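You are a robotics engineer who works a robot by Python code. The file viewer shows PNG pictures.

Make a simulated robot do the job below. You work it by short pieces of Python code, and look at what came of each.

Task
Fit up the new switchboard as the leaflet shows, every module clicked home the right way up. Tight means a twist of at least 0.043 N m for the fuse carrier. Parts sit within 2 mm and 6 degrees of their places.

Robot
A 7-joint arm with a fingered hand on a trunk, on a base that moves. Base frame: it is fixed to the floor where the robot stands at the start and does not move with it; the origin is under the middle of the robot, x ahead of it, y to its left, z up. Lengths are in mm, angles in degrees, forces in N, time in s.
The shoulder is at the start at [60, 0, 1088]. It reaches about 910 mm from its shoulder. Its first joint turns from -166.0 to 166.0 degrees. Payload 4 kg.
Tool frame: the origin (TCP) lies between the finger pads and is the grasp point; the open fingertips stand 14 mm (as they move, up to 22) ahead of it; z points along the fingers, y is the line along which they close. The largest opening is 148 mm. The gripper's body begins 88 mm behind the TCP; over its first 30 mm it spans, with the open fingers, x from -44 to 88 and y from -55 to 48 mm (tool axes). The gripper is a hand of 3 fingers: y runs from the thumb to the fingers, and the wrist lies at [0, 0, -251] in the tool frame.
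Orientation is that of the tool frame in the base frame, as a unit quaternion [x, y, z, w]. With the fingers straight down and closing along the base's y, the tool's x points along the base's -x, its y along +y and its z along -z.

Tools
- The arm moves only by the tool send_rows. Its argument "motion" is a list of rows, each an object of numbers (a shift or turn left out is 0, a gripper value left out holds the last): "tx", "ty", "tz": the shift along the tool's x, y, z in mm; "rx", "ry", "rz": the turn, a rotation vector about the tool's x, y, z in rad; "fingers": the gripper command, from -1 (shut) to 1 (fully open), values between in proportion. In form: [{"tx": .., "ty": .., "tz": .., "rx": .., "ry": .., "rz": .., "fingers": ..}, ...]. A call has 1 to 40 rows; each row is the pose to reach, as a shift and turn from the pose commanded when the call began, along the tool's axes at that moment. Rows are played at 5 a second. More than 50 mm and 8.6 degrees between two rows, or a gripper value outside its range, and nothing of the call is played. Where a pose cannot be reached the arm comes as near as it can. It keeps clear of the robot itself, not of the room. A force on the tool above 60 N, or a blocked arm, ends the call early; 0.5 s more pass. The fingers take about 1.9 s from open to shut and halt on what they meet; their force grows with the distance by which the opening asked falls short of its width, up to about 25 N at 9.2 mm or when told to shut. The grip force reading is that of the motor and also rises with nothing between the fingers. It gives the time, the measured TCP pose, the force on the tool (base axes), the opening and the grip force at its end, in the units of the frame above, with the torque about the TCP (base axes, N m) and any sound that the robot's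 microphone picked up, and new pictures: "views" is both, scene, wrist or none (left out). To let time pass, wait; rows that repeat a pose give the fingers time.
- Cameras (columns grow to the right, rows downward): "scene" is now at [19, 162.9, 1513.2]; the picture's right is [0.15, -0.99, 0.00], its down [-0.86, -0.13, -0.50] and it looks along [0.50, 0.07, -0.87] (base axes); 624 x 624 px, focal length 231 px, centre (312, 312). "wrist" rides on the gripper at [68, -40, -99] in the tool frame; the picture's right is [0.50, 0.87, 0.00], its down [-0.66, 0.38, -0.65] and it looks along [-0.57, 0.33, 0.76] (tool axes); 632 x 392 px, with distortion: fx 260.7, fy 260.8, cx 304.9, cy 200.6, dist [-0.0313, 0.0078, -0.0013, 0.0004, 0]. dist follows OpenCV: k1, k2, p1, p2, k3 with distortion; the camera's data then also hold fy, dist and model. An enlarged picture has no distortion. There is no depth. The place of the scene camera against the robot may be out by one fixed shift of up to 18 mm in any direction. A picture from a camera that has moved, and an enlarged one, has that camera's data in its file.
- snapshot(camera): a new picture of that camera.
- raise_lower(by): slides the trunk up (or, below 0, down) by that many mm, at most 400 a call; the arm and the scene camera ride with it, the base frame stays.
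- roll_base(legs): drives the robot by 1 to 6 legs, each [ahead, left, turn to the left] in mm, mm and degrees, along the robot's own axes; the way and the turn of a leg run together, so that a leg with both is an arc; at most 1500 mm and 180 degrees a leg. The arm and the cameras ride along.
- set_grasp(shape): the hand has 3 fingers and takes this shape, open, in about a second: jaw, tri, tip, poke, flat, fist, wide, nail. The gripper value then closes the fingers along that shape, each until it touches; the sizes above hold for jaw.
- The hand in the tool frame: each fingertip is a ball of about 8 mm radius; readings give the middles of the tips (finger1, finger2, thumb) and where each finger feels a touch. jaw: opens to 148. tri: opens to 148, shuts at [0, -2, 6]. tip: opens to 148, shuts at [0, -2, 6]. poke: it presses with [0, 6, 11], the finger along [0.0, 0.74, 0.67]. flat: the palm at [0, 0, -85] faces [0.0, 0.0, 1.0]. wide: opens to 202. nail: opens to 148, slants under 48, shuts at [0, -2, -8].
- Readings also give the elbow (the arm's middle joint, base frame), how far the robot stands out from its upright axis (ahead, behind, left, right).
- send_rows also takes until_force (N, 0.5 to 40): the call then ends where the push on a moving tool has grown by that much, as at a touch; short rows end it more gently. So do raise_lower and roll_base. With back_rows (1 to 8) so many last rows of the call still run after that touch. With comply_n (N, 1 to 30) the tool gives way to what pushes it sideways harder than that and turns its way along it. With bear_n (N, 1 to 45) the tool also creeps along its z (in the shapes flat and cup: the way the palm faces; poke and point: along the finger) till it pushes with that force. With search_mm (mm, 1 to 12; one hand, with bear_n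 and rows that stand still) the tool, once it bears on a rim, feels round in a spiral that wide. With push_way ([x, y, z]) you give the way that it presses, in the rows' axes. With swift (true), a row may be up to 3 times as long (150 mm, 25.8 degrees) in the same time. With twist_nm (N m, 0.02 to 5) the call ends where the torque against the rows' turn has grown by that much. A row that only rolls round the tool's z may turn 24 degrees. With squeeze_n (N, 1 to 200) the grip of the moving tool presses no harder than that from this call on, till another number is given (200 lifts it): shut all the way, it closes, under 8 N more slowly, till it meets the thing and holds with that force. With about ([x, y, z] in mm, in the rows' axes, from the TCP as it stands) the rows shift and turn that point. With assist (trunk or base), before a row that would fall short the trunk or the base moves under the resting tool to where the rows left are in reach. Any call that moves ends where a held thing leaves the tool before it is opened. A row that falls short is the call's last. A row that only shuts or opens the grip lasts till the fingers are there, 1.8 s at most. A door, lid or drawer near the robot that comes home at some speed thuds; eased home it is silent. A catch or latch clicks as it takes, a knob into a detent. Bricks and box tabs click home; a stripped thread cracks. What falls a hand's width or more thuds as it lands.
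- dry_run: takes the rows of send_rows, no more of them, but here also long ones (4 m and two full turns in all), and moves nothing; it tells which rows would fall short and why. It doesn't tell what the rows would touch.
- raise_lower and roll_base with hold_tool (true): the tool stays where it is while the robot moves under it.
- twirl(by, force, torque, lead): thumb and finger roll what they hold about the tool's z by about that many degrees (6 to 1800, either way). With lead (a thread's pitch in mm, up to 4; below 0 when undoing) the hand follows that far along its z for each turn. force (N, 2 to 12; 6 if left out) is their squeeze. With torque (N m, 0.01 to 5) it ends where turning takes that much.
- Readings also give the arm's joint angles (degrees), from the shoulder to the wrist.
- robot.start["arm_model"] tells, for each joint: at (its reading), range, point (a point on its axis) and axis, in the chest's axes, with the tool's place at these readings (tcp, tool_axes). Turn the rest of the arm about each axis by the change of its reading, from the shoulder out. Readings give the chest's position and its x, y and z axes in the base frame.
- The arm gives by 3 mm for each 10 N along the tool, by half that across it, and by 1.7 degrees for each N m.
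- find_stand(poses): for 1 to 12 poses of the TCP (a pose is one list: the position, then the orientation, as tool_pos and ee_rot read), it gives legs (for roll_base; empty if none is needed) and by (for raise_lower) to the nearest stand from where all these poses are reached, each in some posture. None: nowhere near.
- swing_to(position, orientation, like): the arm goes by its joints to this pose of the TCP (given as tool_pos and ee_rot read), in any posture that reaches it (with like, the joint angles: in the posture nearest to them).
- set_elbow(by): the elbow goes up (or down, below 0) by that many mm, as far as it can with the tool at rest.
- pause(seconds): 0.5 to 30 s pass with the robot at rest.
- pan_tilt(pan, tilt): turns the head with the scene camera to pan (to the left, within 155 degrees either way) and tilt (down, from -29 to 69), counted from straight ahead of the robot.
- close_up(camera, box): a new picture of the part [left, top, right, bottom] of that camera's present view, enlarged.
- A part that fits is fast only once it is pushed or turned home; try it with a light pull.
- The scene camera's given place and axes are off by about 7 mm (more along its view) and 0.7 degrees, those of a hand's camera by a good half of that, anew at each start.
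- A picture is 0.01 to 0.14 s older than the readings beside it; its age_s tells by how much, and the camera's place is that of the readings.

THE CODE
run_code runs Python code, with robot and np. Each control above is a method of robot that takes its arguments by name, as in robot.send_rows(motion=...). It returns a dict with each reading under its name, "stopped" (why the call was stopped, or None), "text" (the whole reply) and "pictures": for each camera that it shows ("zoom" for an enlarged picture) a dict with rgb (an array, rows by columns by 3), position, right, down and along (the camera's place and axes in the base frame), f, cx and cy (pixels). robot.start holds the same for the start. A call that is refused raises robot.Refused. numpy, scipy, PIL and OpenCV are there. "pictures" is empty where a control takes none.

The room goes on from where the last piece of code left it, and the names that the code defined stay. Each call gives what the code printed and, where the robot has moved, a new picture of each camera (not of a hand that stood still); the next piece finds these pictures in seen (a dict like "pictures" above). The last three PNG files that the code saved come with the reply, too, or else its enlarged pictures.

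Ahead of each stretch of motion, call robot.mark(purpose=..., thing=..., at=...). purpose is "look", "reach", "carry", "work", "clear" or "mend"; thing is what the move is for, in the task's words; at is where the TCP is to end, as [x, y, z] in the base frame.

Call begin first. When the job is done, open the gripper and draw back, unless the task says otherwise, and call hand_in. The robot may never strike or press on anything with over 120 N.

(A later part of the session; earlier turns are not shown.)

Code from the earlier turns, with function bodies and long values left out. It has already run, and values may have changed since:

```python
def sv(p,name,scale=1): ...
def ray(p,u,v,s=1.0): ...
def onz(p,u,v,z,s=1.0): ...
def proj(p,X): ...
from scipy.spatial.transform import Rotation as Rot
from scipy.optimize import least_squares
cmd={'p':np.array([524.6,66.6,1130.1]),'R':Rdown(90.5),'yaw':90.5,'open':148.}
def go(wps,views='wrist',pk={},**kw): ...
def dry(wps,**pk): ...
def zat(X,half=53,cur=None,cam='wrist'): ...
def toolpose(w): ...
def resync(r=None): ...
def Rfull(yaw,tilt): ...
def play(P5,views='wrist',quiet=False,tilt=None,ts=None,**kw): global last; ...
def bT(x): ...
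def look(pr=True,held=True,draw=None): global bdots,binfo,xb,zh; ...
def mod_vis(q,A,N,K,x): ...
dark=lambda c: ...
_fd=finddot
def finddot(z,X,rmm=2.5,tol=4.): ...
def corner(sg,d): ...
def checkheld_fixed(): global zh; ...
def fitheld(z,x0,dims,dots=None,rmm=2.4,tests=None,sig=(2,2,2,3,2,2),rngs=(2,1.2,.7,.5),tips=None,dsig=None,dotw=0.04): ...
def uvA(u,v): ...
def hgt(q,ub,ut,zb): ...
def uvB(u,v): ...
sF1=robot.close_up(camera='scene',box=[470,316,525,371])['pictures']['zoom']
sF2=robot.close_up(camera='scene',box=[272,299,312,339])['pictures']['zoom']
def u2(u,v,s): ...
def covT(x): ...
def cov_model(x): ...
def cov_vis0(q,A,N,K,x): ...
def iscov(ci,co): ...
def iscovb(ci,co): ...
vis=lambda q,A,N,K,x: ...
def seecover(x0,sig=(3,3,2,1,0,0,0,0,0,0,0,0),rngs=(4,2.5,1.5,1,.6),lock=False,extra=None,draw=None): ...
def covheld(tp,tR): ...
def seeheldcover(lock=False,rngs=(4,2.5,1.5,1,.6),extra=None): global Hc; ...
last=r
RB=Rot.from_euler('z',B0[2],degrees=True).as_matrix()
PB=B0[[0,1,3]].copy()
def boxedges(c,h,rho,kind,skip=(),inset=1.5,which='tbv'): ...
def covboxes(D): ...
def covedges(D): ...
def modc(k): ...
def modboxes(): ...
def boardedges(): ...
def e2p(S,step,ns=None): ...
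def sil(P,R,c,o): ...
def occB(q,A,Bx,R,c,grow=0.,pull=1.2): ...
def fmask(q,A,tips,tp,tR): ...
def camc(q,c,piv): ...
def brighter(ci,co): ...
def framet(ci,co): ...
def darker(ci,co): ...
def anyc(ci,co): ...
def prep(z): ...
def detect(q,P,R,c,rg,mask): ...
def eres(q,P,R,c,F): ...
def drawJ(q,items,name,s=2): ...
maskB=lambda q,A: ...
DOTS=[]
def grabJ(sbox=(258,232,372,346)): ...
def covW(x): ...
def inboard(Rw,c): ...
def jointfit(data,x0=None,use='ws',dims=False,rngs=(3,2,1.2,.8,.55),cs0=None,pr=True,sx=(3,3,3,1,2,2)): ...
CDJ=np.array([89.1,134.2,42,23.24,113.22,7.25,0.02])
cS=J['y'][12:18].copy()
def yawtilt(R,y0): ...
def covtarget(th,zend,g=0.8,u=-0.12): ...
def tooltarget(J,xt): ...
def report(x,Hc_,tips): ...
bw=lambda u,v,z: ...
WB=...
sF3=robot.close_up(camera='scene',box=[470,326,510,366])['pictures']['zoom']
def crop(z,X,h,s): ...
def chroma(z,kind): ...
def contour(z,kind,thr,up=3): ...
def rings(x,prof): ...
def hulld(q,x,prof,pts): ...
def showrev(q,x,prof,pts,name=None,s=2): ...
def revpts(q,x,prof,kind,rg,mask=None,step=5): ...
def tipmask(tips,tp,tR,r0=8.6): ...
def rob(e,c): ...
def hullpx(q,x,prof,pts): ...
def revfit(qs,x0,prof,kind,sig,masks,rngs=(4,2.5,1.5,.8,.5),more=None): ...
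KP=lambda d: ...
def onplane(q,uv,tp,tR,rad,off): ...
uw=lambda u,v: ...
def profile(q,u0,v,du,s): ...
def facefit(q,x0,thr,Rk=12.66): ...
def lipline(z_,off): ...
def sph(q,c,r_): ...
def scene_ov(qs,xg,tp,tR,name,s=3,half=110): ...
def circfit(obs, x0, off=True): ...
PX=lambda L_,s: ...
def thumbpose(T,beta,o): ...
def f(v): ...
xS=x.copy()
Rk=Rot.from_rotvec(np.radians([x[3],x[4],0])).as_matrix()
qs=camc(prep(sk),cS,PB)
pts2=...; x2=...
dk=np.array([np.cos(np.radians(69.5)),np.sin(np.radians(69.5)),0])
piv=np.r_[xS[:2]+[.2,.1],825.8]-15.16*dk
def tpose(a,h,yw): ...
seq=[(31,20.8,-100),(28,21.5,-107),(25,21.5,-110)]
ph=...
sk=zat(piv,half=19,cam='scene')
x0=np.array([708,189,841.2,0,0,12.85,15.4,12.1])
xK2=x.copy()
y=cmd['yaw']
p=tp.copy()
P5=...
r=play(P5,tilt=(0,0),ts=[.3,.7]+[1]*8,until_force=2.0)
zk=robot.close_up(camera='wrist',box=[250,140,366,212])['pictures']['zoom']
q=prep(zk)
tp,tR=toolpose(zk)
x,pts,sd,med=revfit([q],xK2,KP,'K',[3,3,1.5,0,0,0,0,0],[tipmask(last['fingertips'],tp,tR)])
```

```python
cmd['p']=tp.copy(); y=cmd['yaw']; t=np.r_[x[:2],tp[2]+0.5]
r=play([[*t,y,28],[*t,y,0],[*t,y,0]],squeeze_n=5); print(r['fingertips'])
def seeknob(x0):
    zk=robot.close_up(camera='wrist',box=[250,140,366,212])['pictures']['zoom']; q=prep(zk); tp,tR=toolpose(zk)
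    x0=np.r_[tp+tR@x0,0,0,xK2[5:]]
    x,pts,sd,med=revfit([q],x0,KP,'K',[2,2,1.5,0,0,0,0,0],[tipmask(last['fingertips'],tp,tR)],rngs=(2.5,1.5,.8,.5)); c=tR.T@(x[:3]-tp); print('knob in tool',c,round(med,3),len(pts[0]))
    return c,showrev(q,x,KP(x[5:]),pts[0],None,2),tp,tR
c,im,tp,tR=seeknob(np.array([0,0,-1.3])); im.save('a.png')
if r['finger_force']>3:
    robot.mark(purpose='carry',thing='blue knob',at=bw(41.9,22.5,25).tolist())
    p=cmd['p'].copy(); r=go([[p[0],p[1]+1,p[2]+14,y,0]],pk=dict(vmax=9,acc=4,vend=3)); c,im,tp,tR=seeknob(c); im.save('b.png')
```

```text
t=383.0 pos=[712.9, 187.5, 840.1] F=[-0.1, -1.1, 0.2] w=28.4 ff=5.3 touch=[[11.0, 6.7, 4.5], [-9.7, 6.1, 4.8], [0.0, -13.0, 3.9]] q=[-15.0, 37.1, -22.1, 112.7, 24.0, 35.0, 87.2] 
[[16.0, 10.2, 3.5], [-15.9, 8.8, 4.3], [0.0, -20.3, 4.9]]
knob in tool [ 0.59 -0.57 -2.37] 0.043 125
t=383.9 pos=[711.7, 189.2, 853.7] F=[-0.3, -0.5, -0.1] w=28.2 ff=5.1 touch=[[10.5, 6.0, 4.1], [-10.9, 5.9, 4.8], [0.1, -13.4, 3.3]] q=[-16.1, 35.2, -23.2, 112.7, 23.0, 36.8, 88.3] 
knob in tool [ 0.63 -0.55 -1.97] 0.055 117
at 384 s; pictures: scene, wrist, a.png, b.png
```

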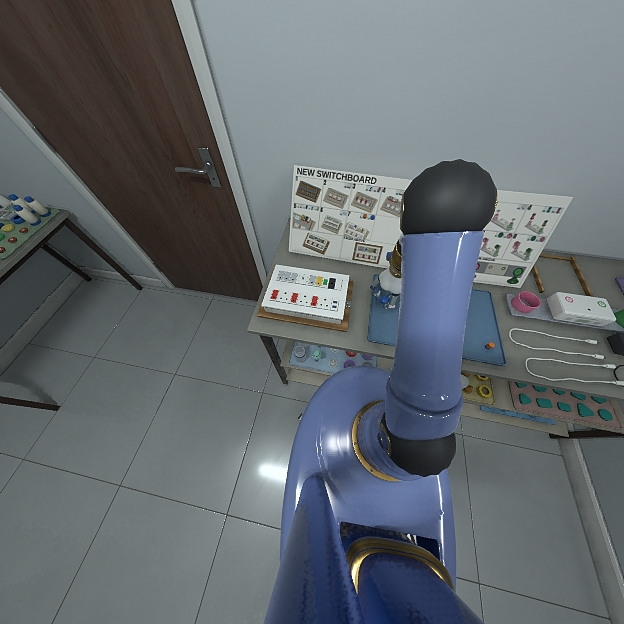

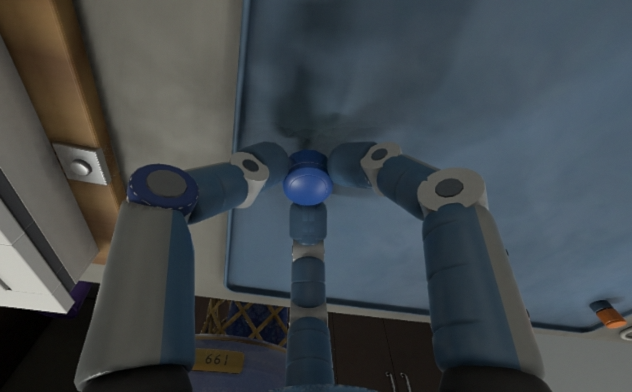

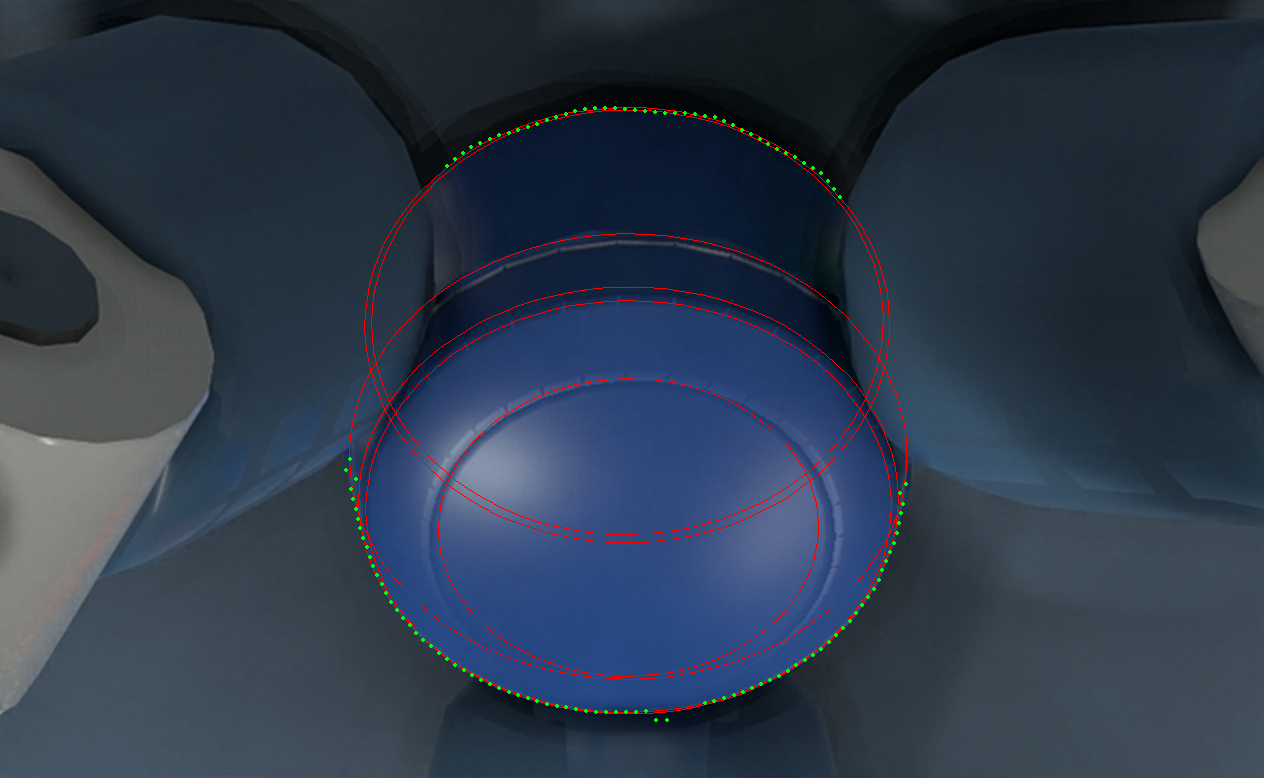

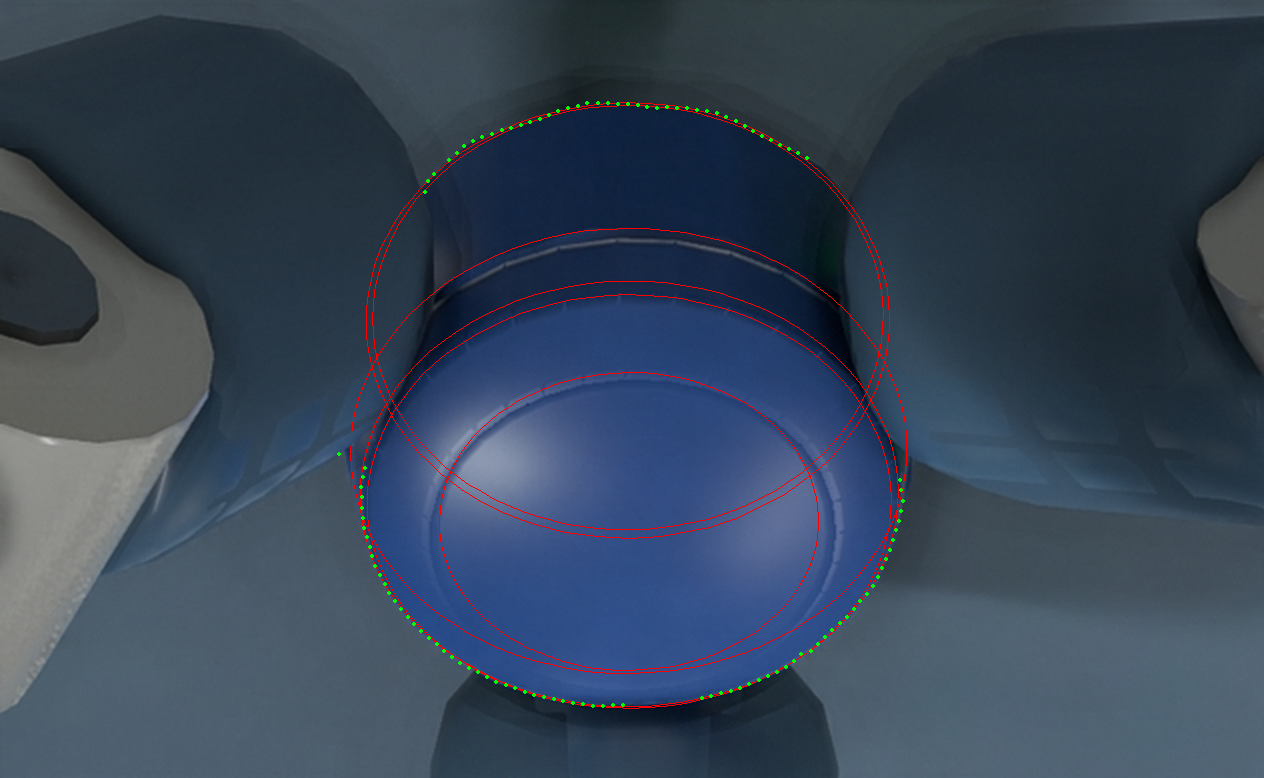

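```python
cK=np.array([0.3,-0.4,-1.6]); cmd['p']=(tp+np.array(r['tool_pos']))/2; p=cmd['p'].copy(); y=cmd['yaw']; t=bw(41.9,22.5,39)
r=go([[p[0]+1,p[1]+12,925,y+5,0],[t[0]-1,t[1]-12,928,-48,0],[*t,-47,0]],pk=dict(blend=45,vmax=40,acc=11,vend=4)); print(r['fingertips'])
c,im,tp,tR=seeknob(c); im.save('a.png')
def lockboard(rngs=(3,2,1.2,.8,.55),blockers=(),sbox=(258,232,372,346),pr=True,boxes=None):
    # camera poses against the finished board (cover on)
    zw=[robot.close_up(camera='wrist',box=b)['pictures']['zoom'] for b in (boxes or WB)]; zs=robot.close_up(camera='scene',box=list(sbox))['pictures']['zoom']
    tips=np.array(last['fingertips']); tp,tR=toolpose(zw[0]); Rc,cc=covW(XCOV); CB=covboxes(CDJ); MB=modboxes(); Pc=e2p(covedges(CDJ)[:4]+covedges(CDJ)[12:16],3.5); out=[]
    for zz,piv,c0,sg in ((zw,tp,np.zeros(6),[1.5,1.5,1.5,.12,.12,.15]),([zs],PB,cS,[2,2,2,.05,.05,.08])):
        qq=[prep(z) for z in zz]; c=np.array(c0,float); sg=np.array(sg)
        def free(q,A):
            ok=fmask(q,A,tips,tp,tR); o=q['position']; d=A-o; d/=np.linalg.norm(d,axis=1)[:,None]
            for X,rr in blockers: ok&=np.linalg.norm(np.cross(d,X-o),axis=1)>rr
            return ok
        dd=[]
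        for loc,rm,k in DOTS:
            X=PB+RB@loc; j=min(range(len(qq)),key=lambda j:np.abs(proj(qq[j],X)[0]/np.array(qq[j]['rgb'].shape[1::-1])*2-1).max()); q=qq[j]
            if (X-q['position'])@q['along']<30 or np.abs(proj(q,X)[0]/np.array(q['rgb'].shape[1::-1])*2-1).max()>.92 or not free(q,X[None])[0]: continue
            d=_fd(zz[j],X,rm,4.)
            if d is not None: dd.append((j,X,d))
        dres=lambda Qs:np.concatenate([(proj(Qs[j],X)[0]-d)*np.linalg.norm(X-Qs[j]['position'])/Qs[j]['f']/.1 for j,X,d in dd]) if dd else np.zeros(0)
        c=least_squares(lambda c:np.r_[rob(dres([camc(q,c,piv) for q in qq]),3),(c-c0)/sg],c,x_scale=sg).x
        for rg in rngs[1:]:
            Fc=[detect(camc(q,c,piv),Pc,Rc,cc,rg,lambda q,A:free(q,A)&occB(q,A,CB,Rc,cc,grow=-.1)) for q in qq]
            def f(c):
                Qs=[camc(q,c,piv) for q in qq]; return np.r_[rob(dres(Qs),2),.4*rob(np.concatenate([eres(q,Pc,Rc,cc,F)/.15 for q,F in zip(Qs,Fc)]),1.5),(c-c0)/sg]
            s=least_squares(f,c,x_scale=sg); c=s.x
        if pr: print('cam',c,'sd',np.sqrt(np.diag(np.linalg.inv(s.jac.T@s.jac)))[:3],'dots',len(dd),round(float(np.median(np.abs(dres([camc(q,c,piv) for q in qq]))))*.1,3),'edges',sum(F[2].sum() for F in Fc))
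        out.append((c,piv))
    tq=camc(dict(position=tp,right=tR[:,0],down=tR[:,1],along=tR[:,2]),*out[0])
    return out,tq['position'],np.stack([tq['right'],tq['down'],tq['along']],1)
XCOV=np.array([0.1,-0.13,7.6,0.1,0,0.])
LK,tpl,tRl=lockboard(blockers=[(tp+tR@[0,0,6],16)]); print('tool in board',RB.T@(tpl-PB),yawtilt(tRl,-47))
sk=zat(tp,half=19,cam='scene'); sv(sk,'b.png',1.4)
```

```text
t=386.7 pos=[738.8, 475.7, 912.8] F=[0.2, -0.7, 0.6] w=28.2 ff=4.7 touch=[[10.7, 6.2, 3.7], [-9.7, 6.2, 5.3], [0.0, -13.3, 3.4]] q=[-36.2, 40.4, -8.5, 86.1, 7.5, 54.1, 72.5] 
[[16.0, 9.2, 4.1], [-15.9, 8.8, 4.3], [0.0, -20.3, 4.9]]
knob in tool [ 0.66 -0.57 -1.75] 0.058 105
cam [-0.53  1.05  0.22  0.08 -0.13  0.09] sd [0.05 0.04 0.07] dots 11 0.065 edges 143
cam [ 0.68  0.54 -0.48 -0.12 -0.01 -0.  ] sd [0.13 0.04 0.19] dots 17 0.047 edges 178
tool in board [40.73 22.37 39.41] (np.float64(-47.02720965383167), array([0.46, 0.05]))
at 387 s; pictures: scene, wrist, a.png, b.png
```

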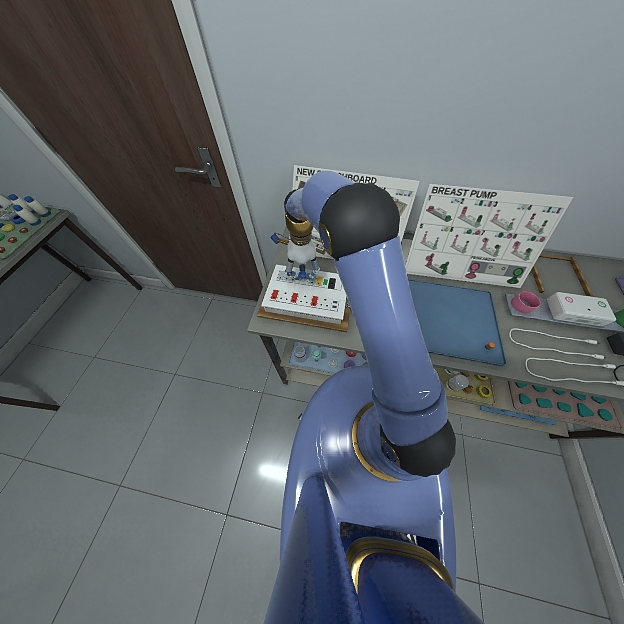

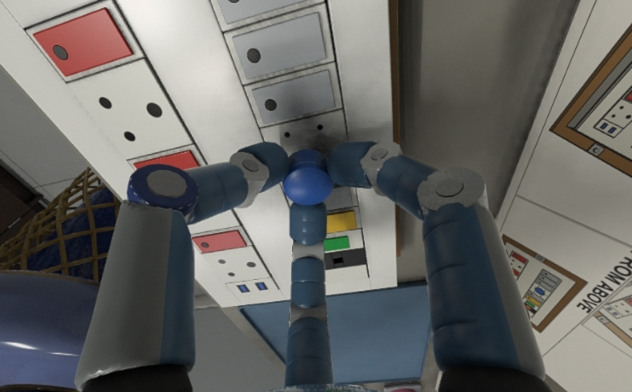

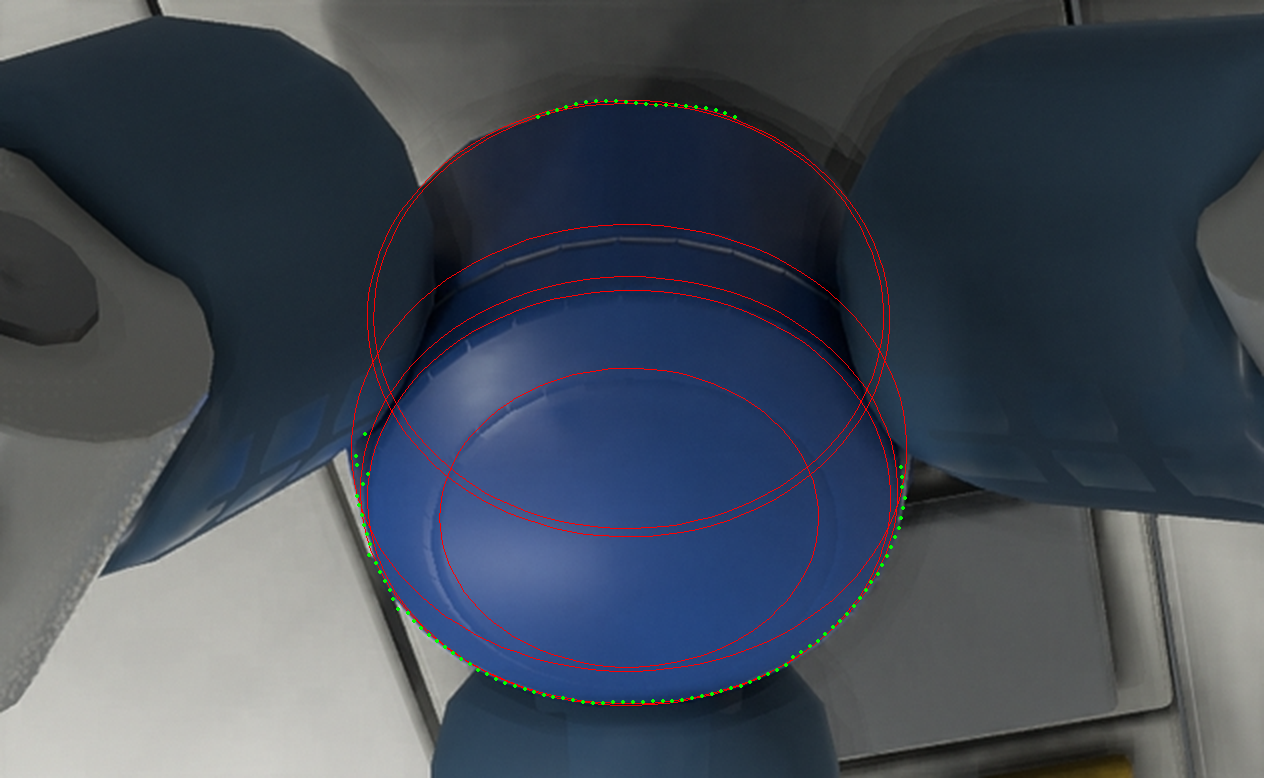

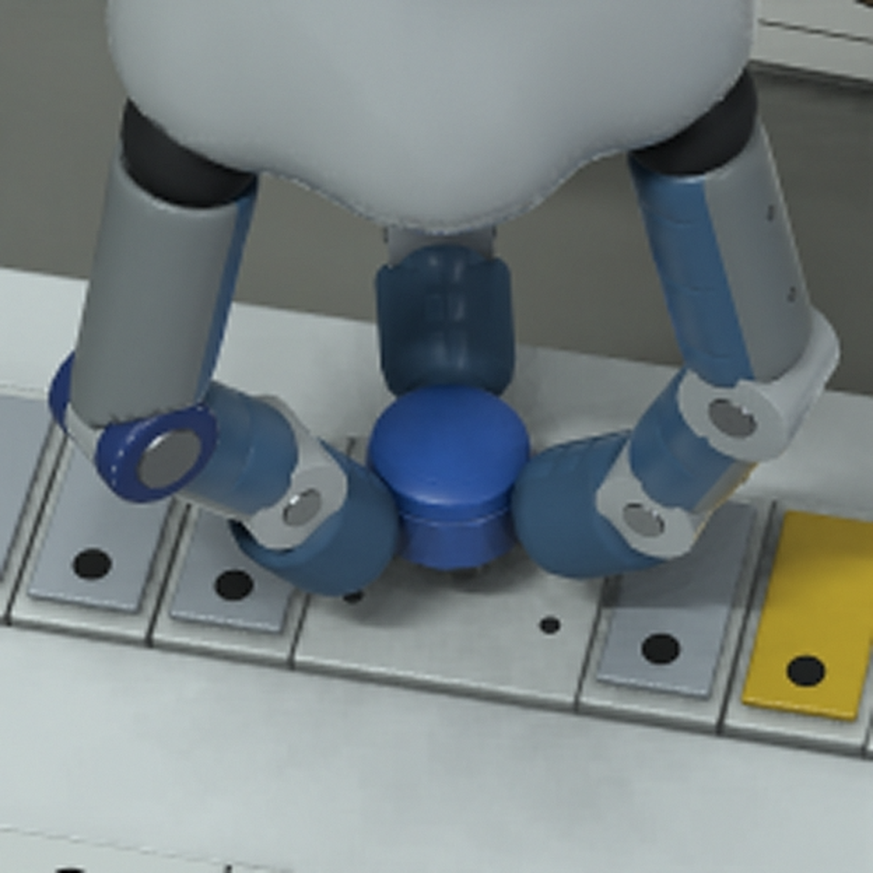

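```python
def knobpose(LK,tpl,tRl,c0,draw=True):
    zk=robot.close_up(camera='wrist',box=[250,140,366,212])['pictures']['zoom']; sk=zat(tpl,half=19,cam='scene')
    qw=camc(prep(zk),*LK[0]); qs=camc(prep(sk),*LK[1]); m=tipmask(last['fingertips'],tpl,tRl,r0=9.2)
    x0=np.r_[tpl+tRl@c0,0,0,12.75,15.45,12.1]
    x,pts,sd,med=revfit([qw,qs],x0,KP,'K',[2,2,2,1.5,1.5,.15,.2,.15],[m,m],rngs=(2.5,1.5,.8,.5))
    R=Rot.from_rotvec(np.radians([x[3],x[4],0])).as_matrix(); bot=RB.T@(x[:3]-R[:,2]*x[6]-PB)
    print('knob',x[3:],'sd',sd[:5],round(med,3),[len(p) for p in pts],'top',RB.T@(x[:3]-PB),'bottom',bot,'in tool',tRl.T@(x[:3]-tpl))
    if draw:
        showrev(qw,x,KP(x[5:]),pts[0],'a.png',1.6); o=showrev(qs,x,KP(x[5:]),pts[1],None,4); u,v=(proj(qs,x[:3])[0]*4).astype(int); o.crop((u-400,v-350,u+400,v+450)).save('b.png')
    return x,bot
xk,bot=knobpose(LK,tpl,tRl,cK)
```

```text
knob [ 0.98  0.96 12.59 15.39 12.1 ] sd [0.13 0.15 0.14 1.07 0.96] 0.057 [101, 52] top [40.91 23.07 41.01] bottom [40.64 23.32 25.62] in tool [ 0.63 -0.37 -1.59]
at 387 s; pictures: a.png, b.png
```

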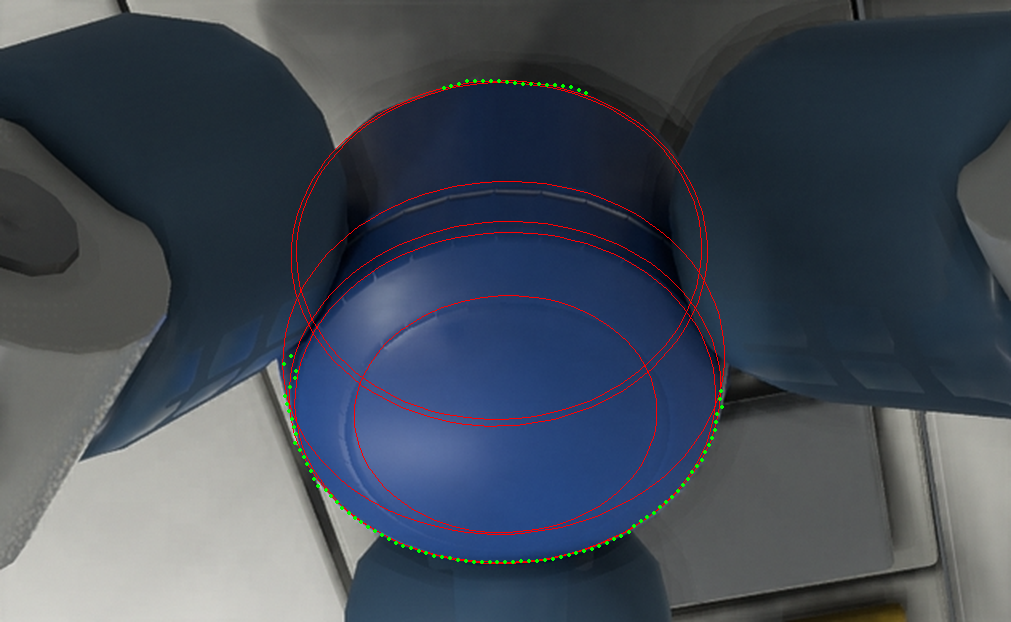

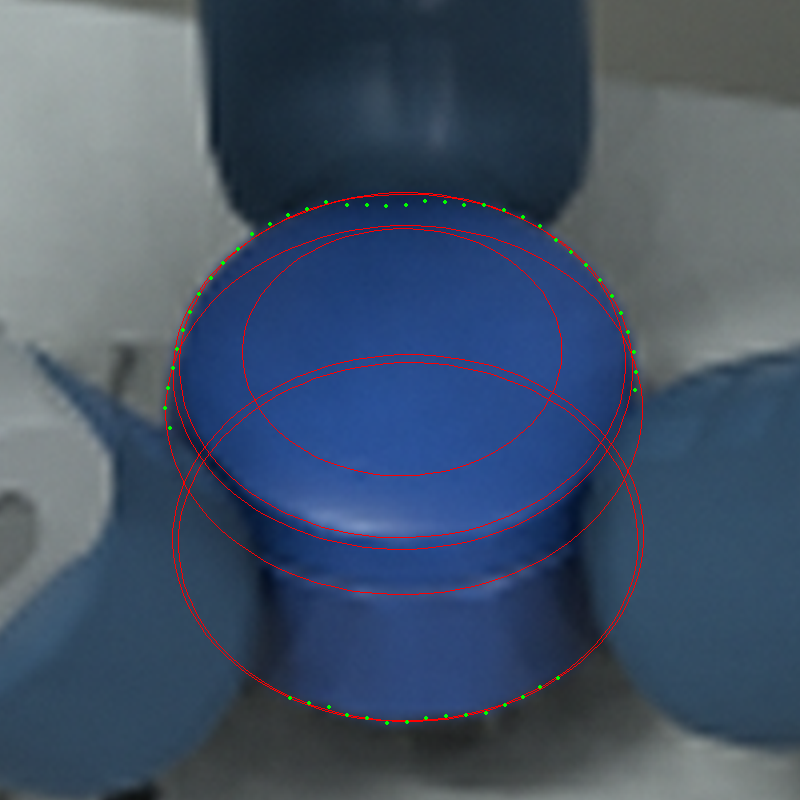

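```python
cmd['p']=tpl.copy(); y=cmd['yaw']; d=RB@np.r_[np.array([41.95,22.55])-(bot[:2]*.7+RB.T[:2]@(xk[:3]-PB)*.3),0]; t=tpl+d; print(d)
P5=[[*t[:2],t[2]-dz,y,0] for dz in (1.5,4,6.5,9,11.5,13.5,15,16.2,17.2)]
r=play(P5,until_force=3.0); print(r['fingertips'],r['moment'])
if r['stopped']: resync()
w=r['pictures']['wrist']; tp,tR=toolpose(w)
LK,tpl,tRl=lockboard(blockers=[(tp+tR@[0,0,6],16)]); print('tool in board',RB.T@(tpl-PB),yawtilt(tRl,-47))
xk,bot=knobpose(LK,tpl,tRl,np.array([.6,-.4,-1.6]))
```

```text
[ 1.19 -0.76  0.  ]
t=388.8 pos=[740.5, 474.7, 894.6] F=[-0.7, -0.4, -0.3] w=28.8 ff=5.4 touch=[[11.2, 5.4, 4.1], [-10.1, 5.5, 4.2], [0.3, -12.8, 4.0]] q=[-35.9, 42.0, -8.3, 86.5, 7.8, 52.1, 72.2] 
[[15.6, 10.7, 4.1], [-15.9, 8.8, 4.3], [0.0, -20.3, 4.9]] [-0.03, 0.0, -0.03]
cam [ 1.28  0.38  0.14 -0.04 -0.17  0.08] sd [0.05 0.04 0.08] dots 8 0.062 edges 101
cam [ 0.71  0.5  -0.44 -0.1  -0.02 -0.  ] sd [0.14 0.05 0.2 ] dots 15 0.051 edges 170
tool in board [42.19 21.75 23.25] (np.float64(-47.091641489178336), array([0.45, 0.17]))
knob [-0.05  0.06 12.61 15.47 12.12] sd [0.13 0.16 0.15 1.1  0.98] 0.055 [87, 54] top [42.2  22.31 25.14] bottom [42.18 22.3   9.68] in tool [ 0.41 -0.4  -1.89]
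at 389 s; pictures: scene, wrist, a.png, b.png
```

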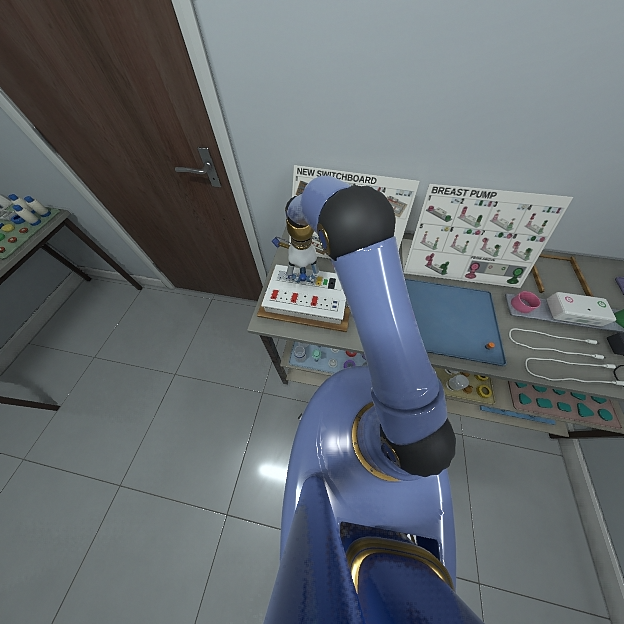

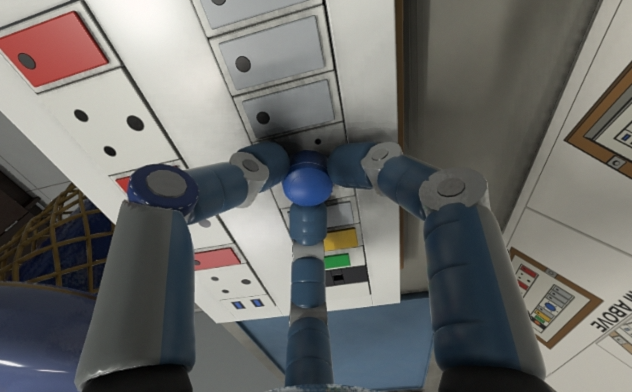

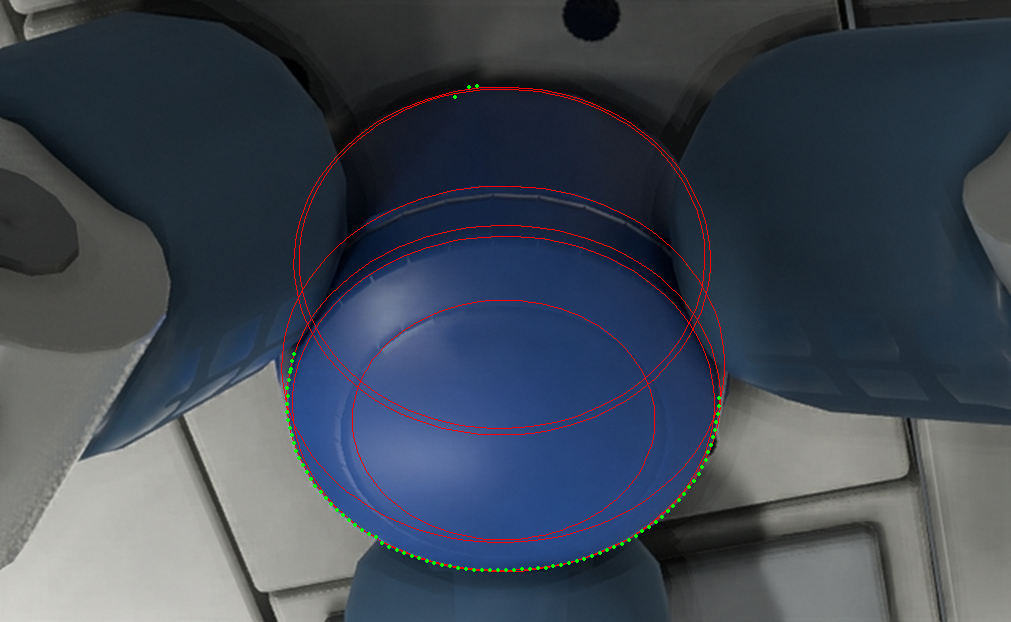

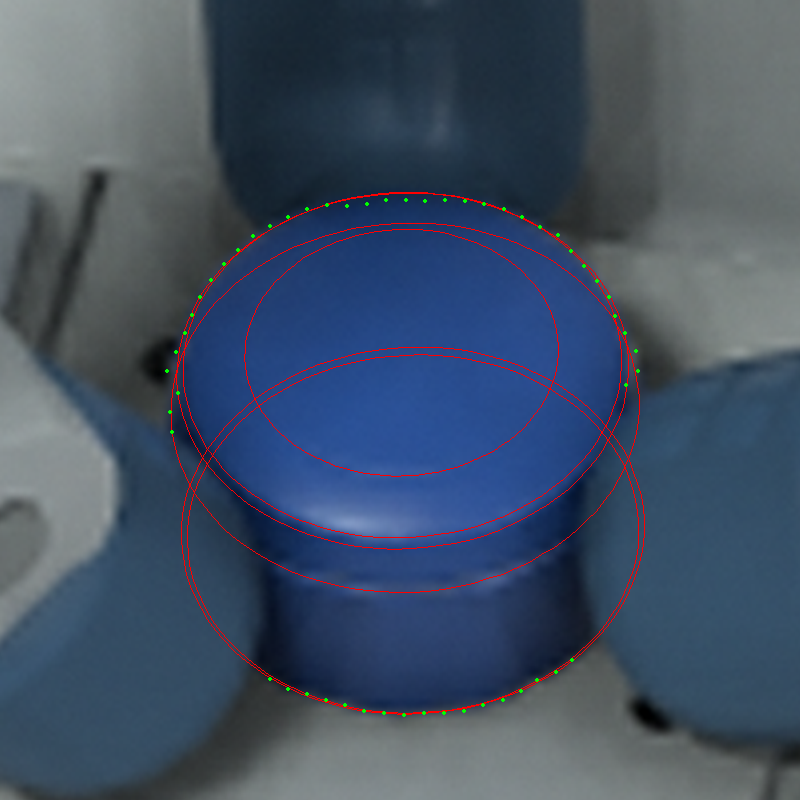

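```python
cmd['p']=tpl.copy(); y=cmd['yaw']; p=tpl.copy(); t=bw(42,22.5,0)[:2]
robot.mark(purpose='work',thing='blue knob',at=bw(42,22.5,39.5).tolist())
P5=[[*p[:2],p[2]+.3,y,34],[*p[:2],p[2]+2,y,34],[*p[:2],p[2]+8,y,34],[*t,PB[2]+39,y,34],[*t,PB[2]+44,y,24],[*t,PB[2]+44.5,y,10],[*t,PB[2]+44.5,y,0],[*t,PB[2]+44.5,y,0]]
r=play(P5,squeeze_n=12); sv(robot.close_up(camera='wrist',box=[230,110,390,210])['pictures']['zoom'],'a.png',1.5)
r=play([[*t,PB[2]+z_,y,0] for z_ in (42,39.5,37,34.5,32,30)],until_force=16)
if r['stopped']: resync()
print(RB.T@(cmd['p']-PB))
sk=zat(cmd['p'],half=19,cam='scene'); sv(sk,'b.png',1.4)
```

```text
t=392.2 pos=[741.1, 476.4, 914.0] F=[0.5, -0.7, 0.0] w=0.0 ff=11.4 touch=None q=[-36.1, 40.2, -8.6, 85.6, 7.5, 54.8, 72.5] 
t=393.9 pos=[740.3, 476.1, 910.8] F=[0.5, 0.1, 4.7] w=0.0 ff=12.0 touch=None q=[-36.1, 40.6, -8.5, 85.6, 7.6, 54.3, 72.4] ['heard: snap', "stopped in row 6: the force on the tool changed by as much as was asked; the commanded pose now lies on the row's line, as far along as the tool got"]
[43.11 21.84 39.64]
at 394 s; pictures: scene, wrist, a.png, b.png
```

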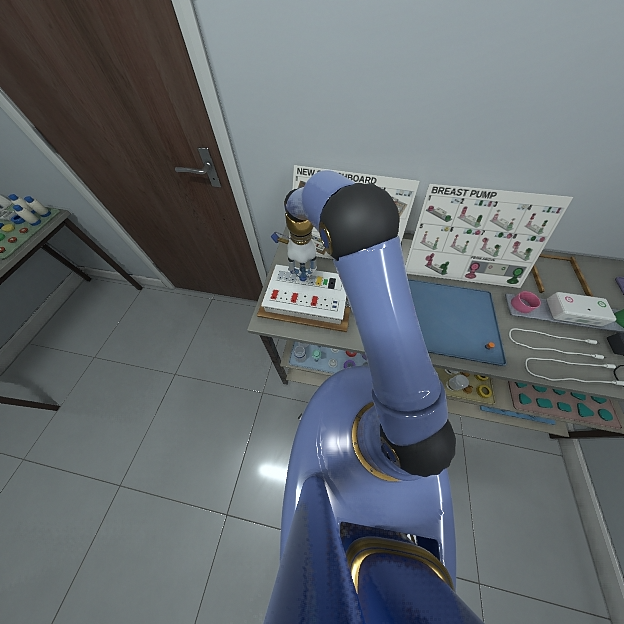

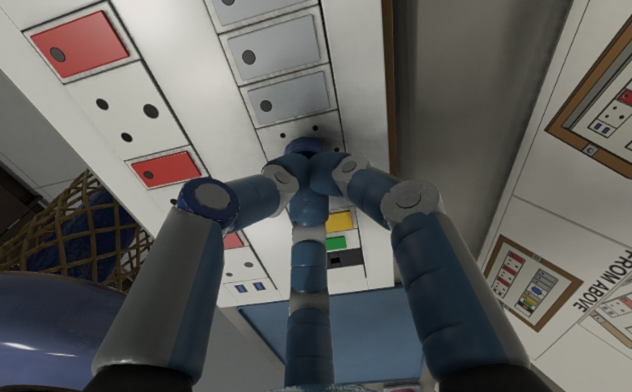

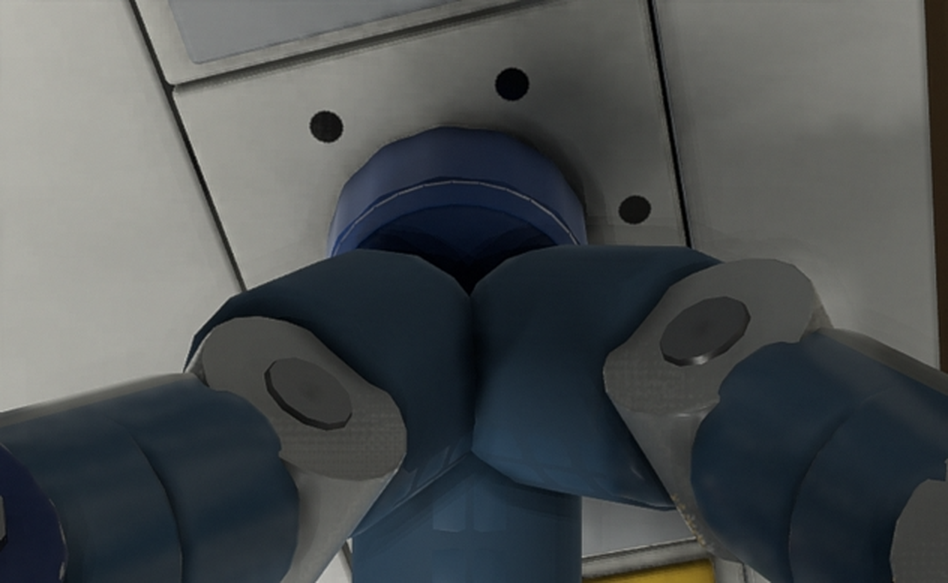

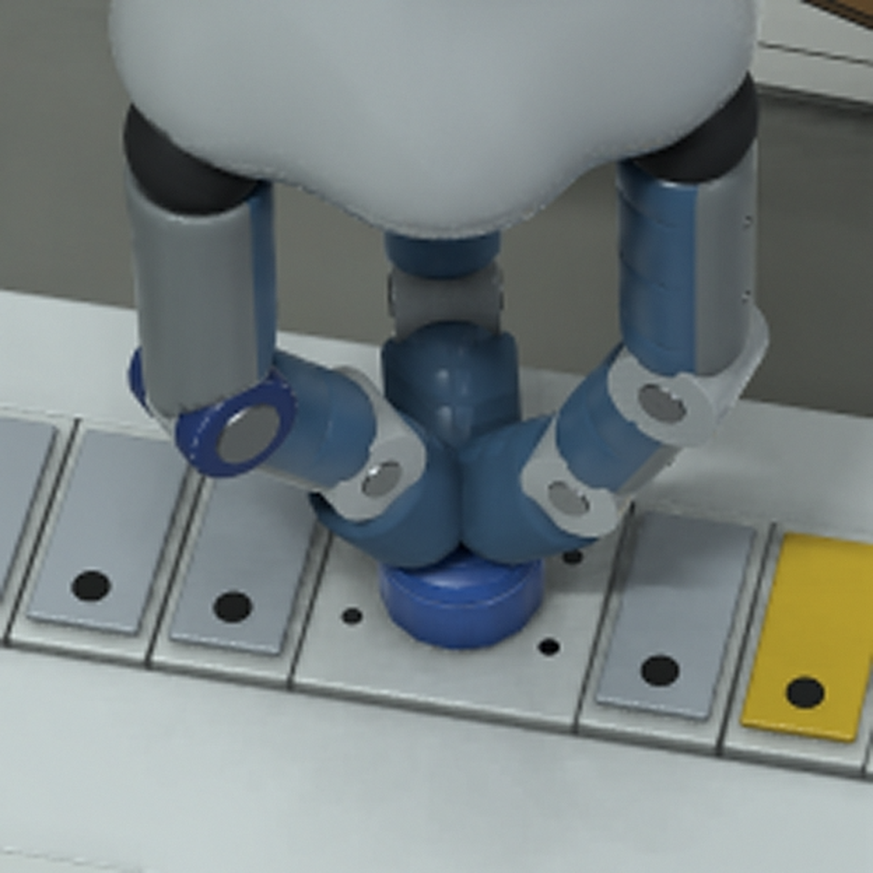

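```python
xF=np.array([593.9,-137.3,848.4,0,0,7.6,13.,.6]); p=cmd['p'].copy(); y=cmd['yaw']
wps=[[p[0]-4,p[1]-12,938,y+3,10],[598,-120,925,68,27],[xF[0],xF[1],xF[2]+21,70,27]]
dry(wps,blend=55)
robot.mark(purpose='reach',thing='orange fuse carrier',at=[xF[0],xF[1],xF[2]+1])
r=go(wps,pk=dict(blend=55))
zf=robot.close_up(camera='wrist',box=[255,125,361,191])['pictures']['zoom']; q=prep(zf); tp,tR=toolpose(zf); print(tp,tp-cmd['p'],yawtilt(tR,70)); sv(zf,'a.png',2)
sB2=robot.close_up(camera='scene',box=[258,246,362,350])['pictures']['zoom']; sv(sB2,'b.png',1.6)
```

```text
18 every row is in reach
fingertips at the last pose, as now bent (base frame): [[589.0, -133.0, 860.0], [600.0, -136.0, 860.0], [592.0, -144.0, 860.0]]
t=398.1 pos=[592.4, -135.5, 867.2] F=[-0.3, 0.3, 0.2] w=27.3 ff=0.0 touch=None q=[50.5, 35.6, 2.9, 104.4, -2.8, 40.6, -115.7] 
[ 593.44 -137.37  867.77] [-0.46 -0.07 -1.63] (np.float64(69.76695561709168), array([-0.21,  0.56]))
at 398 s; pictures: scene, wrist, a.png, b.png
```

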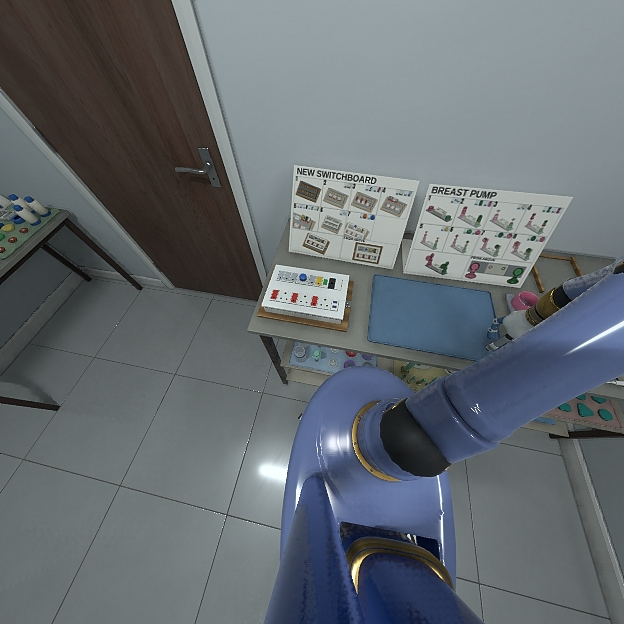

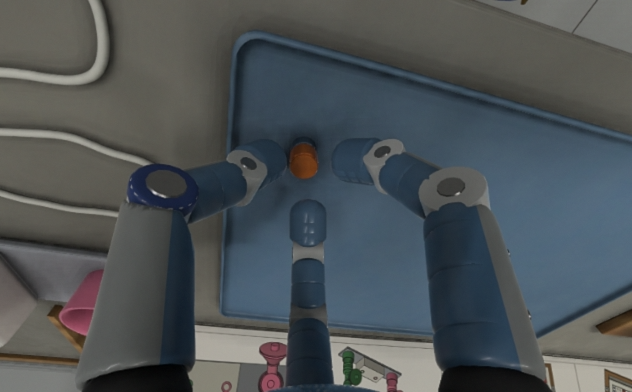

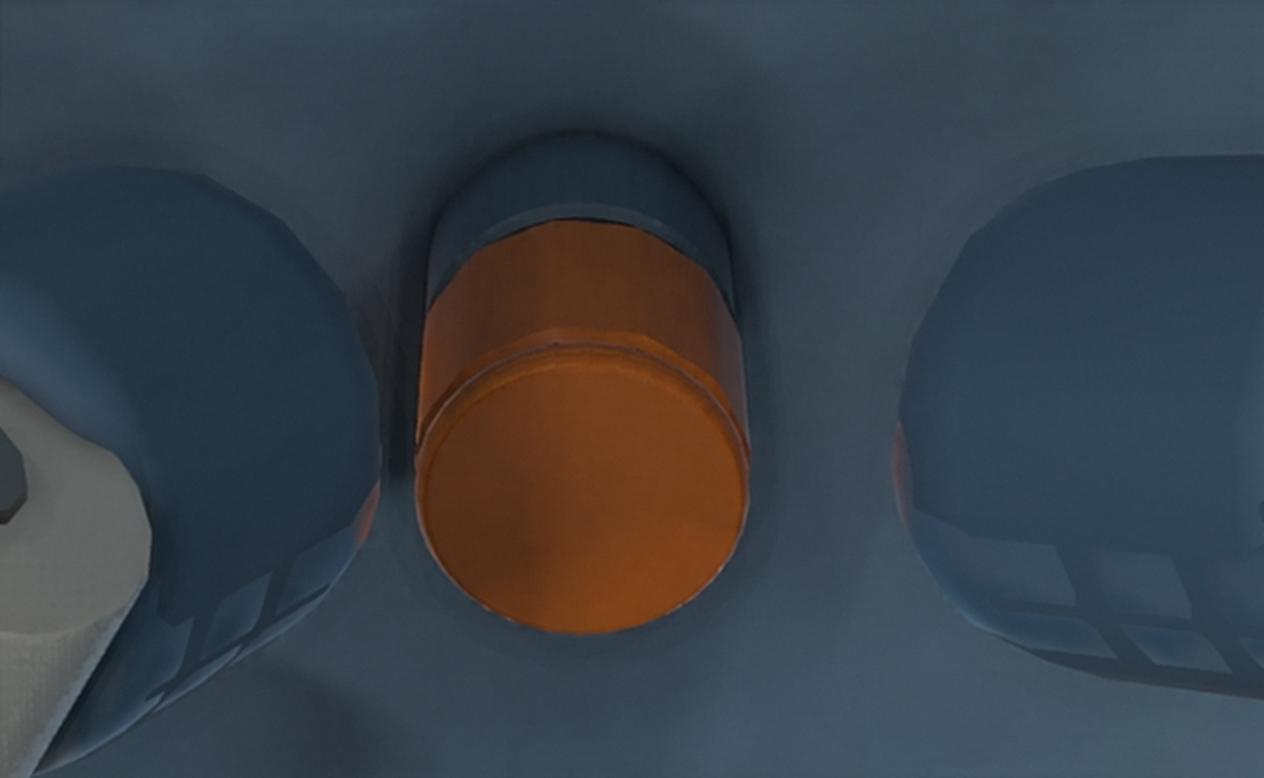

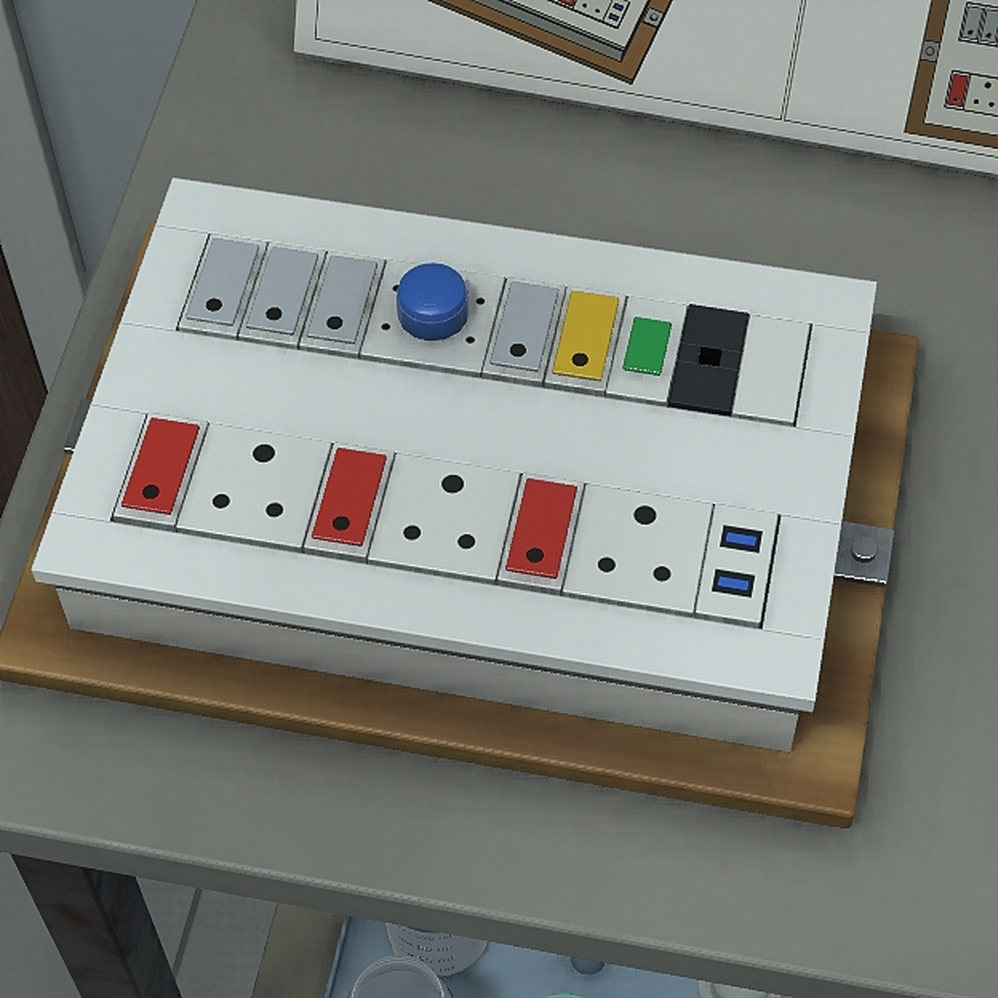

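```python
FP=lambda d:[(d[2]-.4,0),(d[2],-.4),(d[2],-1.6),(d[0],-2.6),(d[0],-d[1]+.3),(d[0]-.3,-d[1])]
x0=np.array([593.6,-137.6,848.4,0,0,7.7,13.,7.5]); mt=tipmask(last['fingertips'],tp,tR)
qq=[prep(z) for z in (sF1,sF2,sF3)]
x,pts,sd,med=revfit(qq,x0,FP,'F',[3,3,3,0,0,.5,1,.5],[None]*3,rngs=(2,1.2,.8)); print('scene',x,sd,med); xFs=x.copy()
x,pts,sd,med=revfit([q]+qq,xFs,FP,'F',[3,3,3,0,0,.5,1,.5],[mt]+[None]*3,rngs=(3,2,1.2,.8)); print('all',x,sd,med)
x,pts,sd,med=revfit([q],xFs,FP,'F',[3,3,.7,0,0,.1,.5,.1],[mt],rngs=(3,2,1.2,.8,.5)); print('wrist',x,sd,med); xF1=x.copy()
showrev(q,x,FP(x[5:])+[(8,-13.3),(8,826-x[2])],pts[0],'a.png',2)
# height of the band's top edge on the side facing the camera
o,d=ray(q,*u2(580,330,2)); 
for t_ in np.arange(100,160,.05):
    X=o+d*t_
    if np.hypot(*(X[:2]-x[:2]))<=x[5]: print('band top',X[2]-x[2]); break
```

```text
scene [ 593.51 -137.97  848.39    0.      0.      7.75   13.74    7.57] [0.05 0.05 0.17 0.   0.   0.04 0.19 0.09] 0.06971967296897971
all [ 593.55 -138.01  848.45    0.      0.      7.76   13.81    7.5 ] [0.05 0.05 0.18 0.   0.   0.04 0.2  0.1 ] 0.09497413563386274
wrist [ 595.02 -139.02  848.47    0.      0.      7.81   13.21    7.56] [0.42 0.09 0.61 0.   0.   0.06 0.27 0.08] 0.05582469568316724
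band top -2.5711002081953893
at 398 s; pictures: a.png
```

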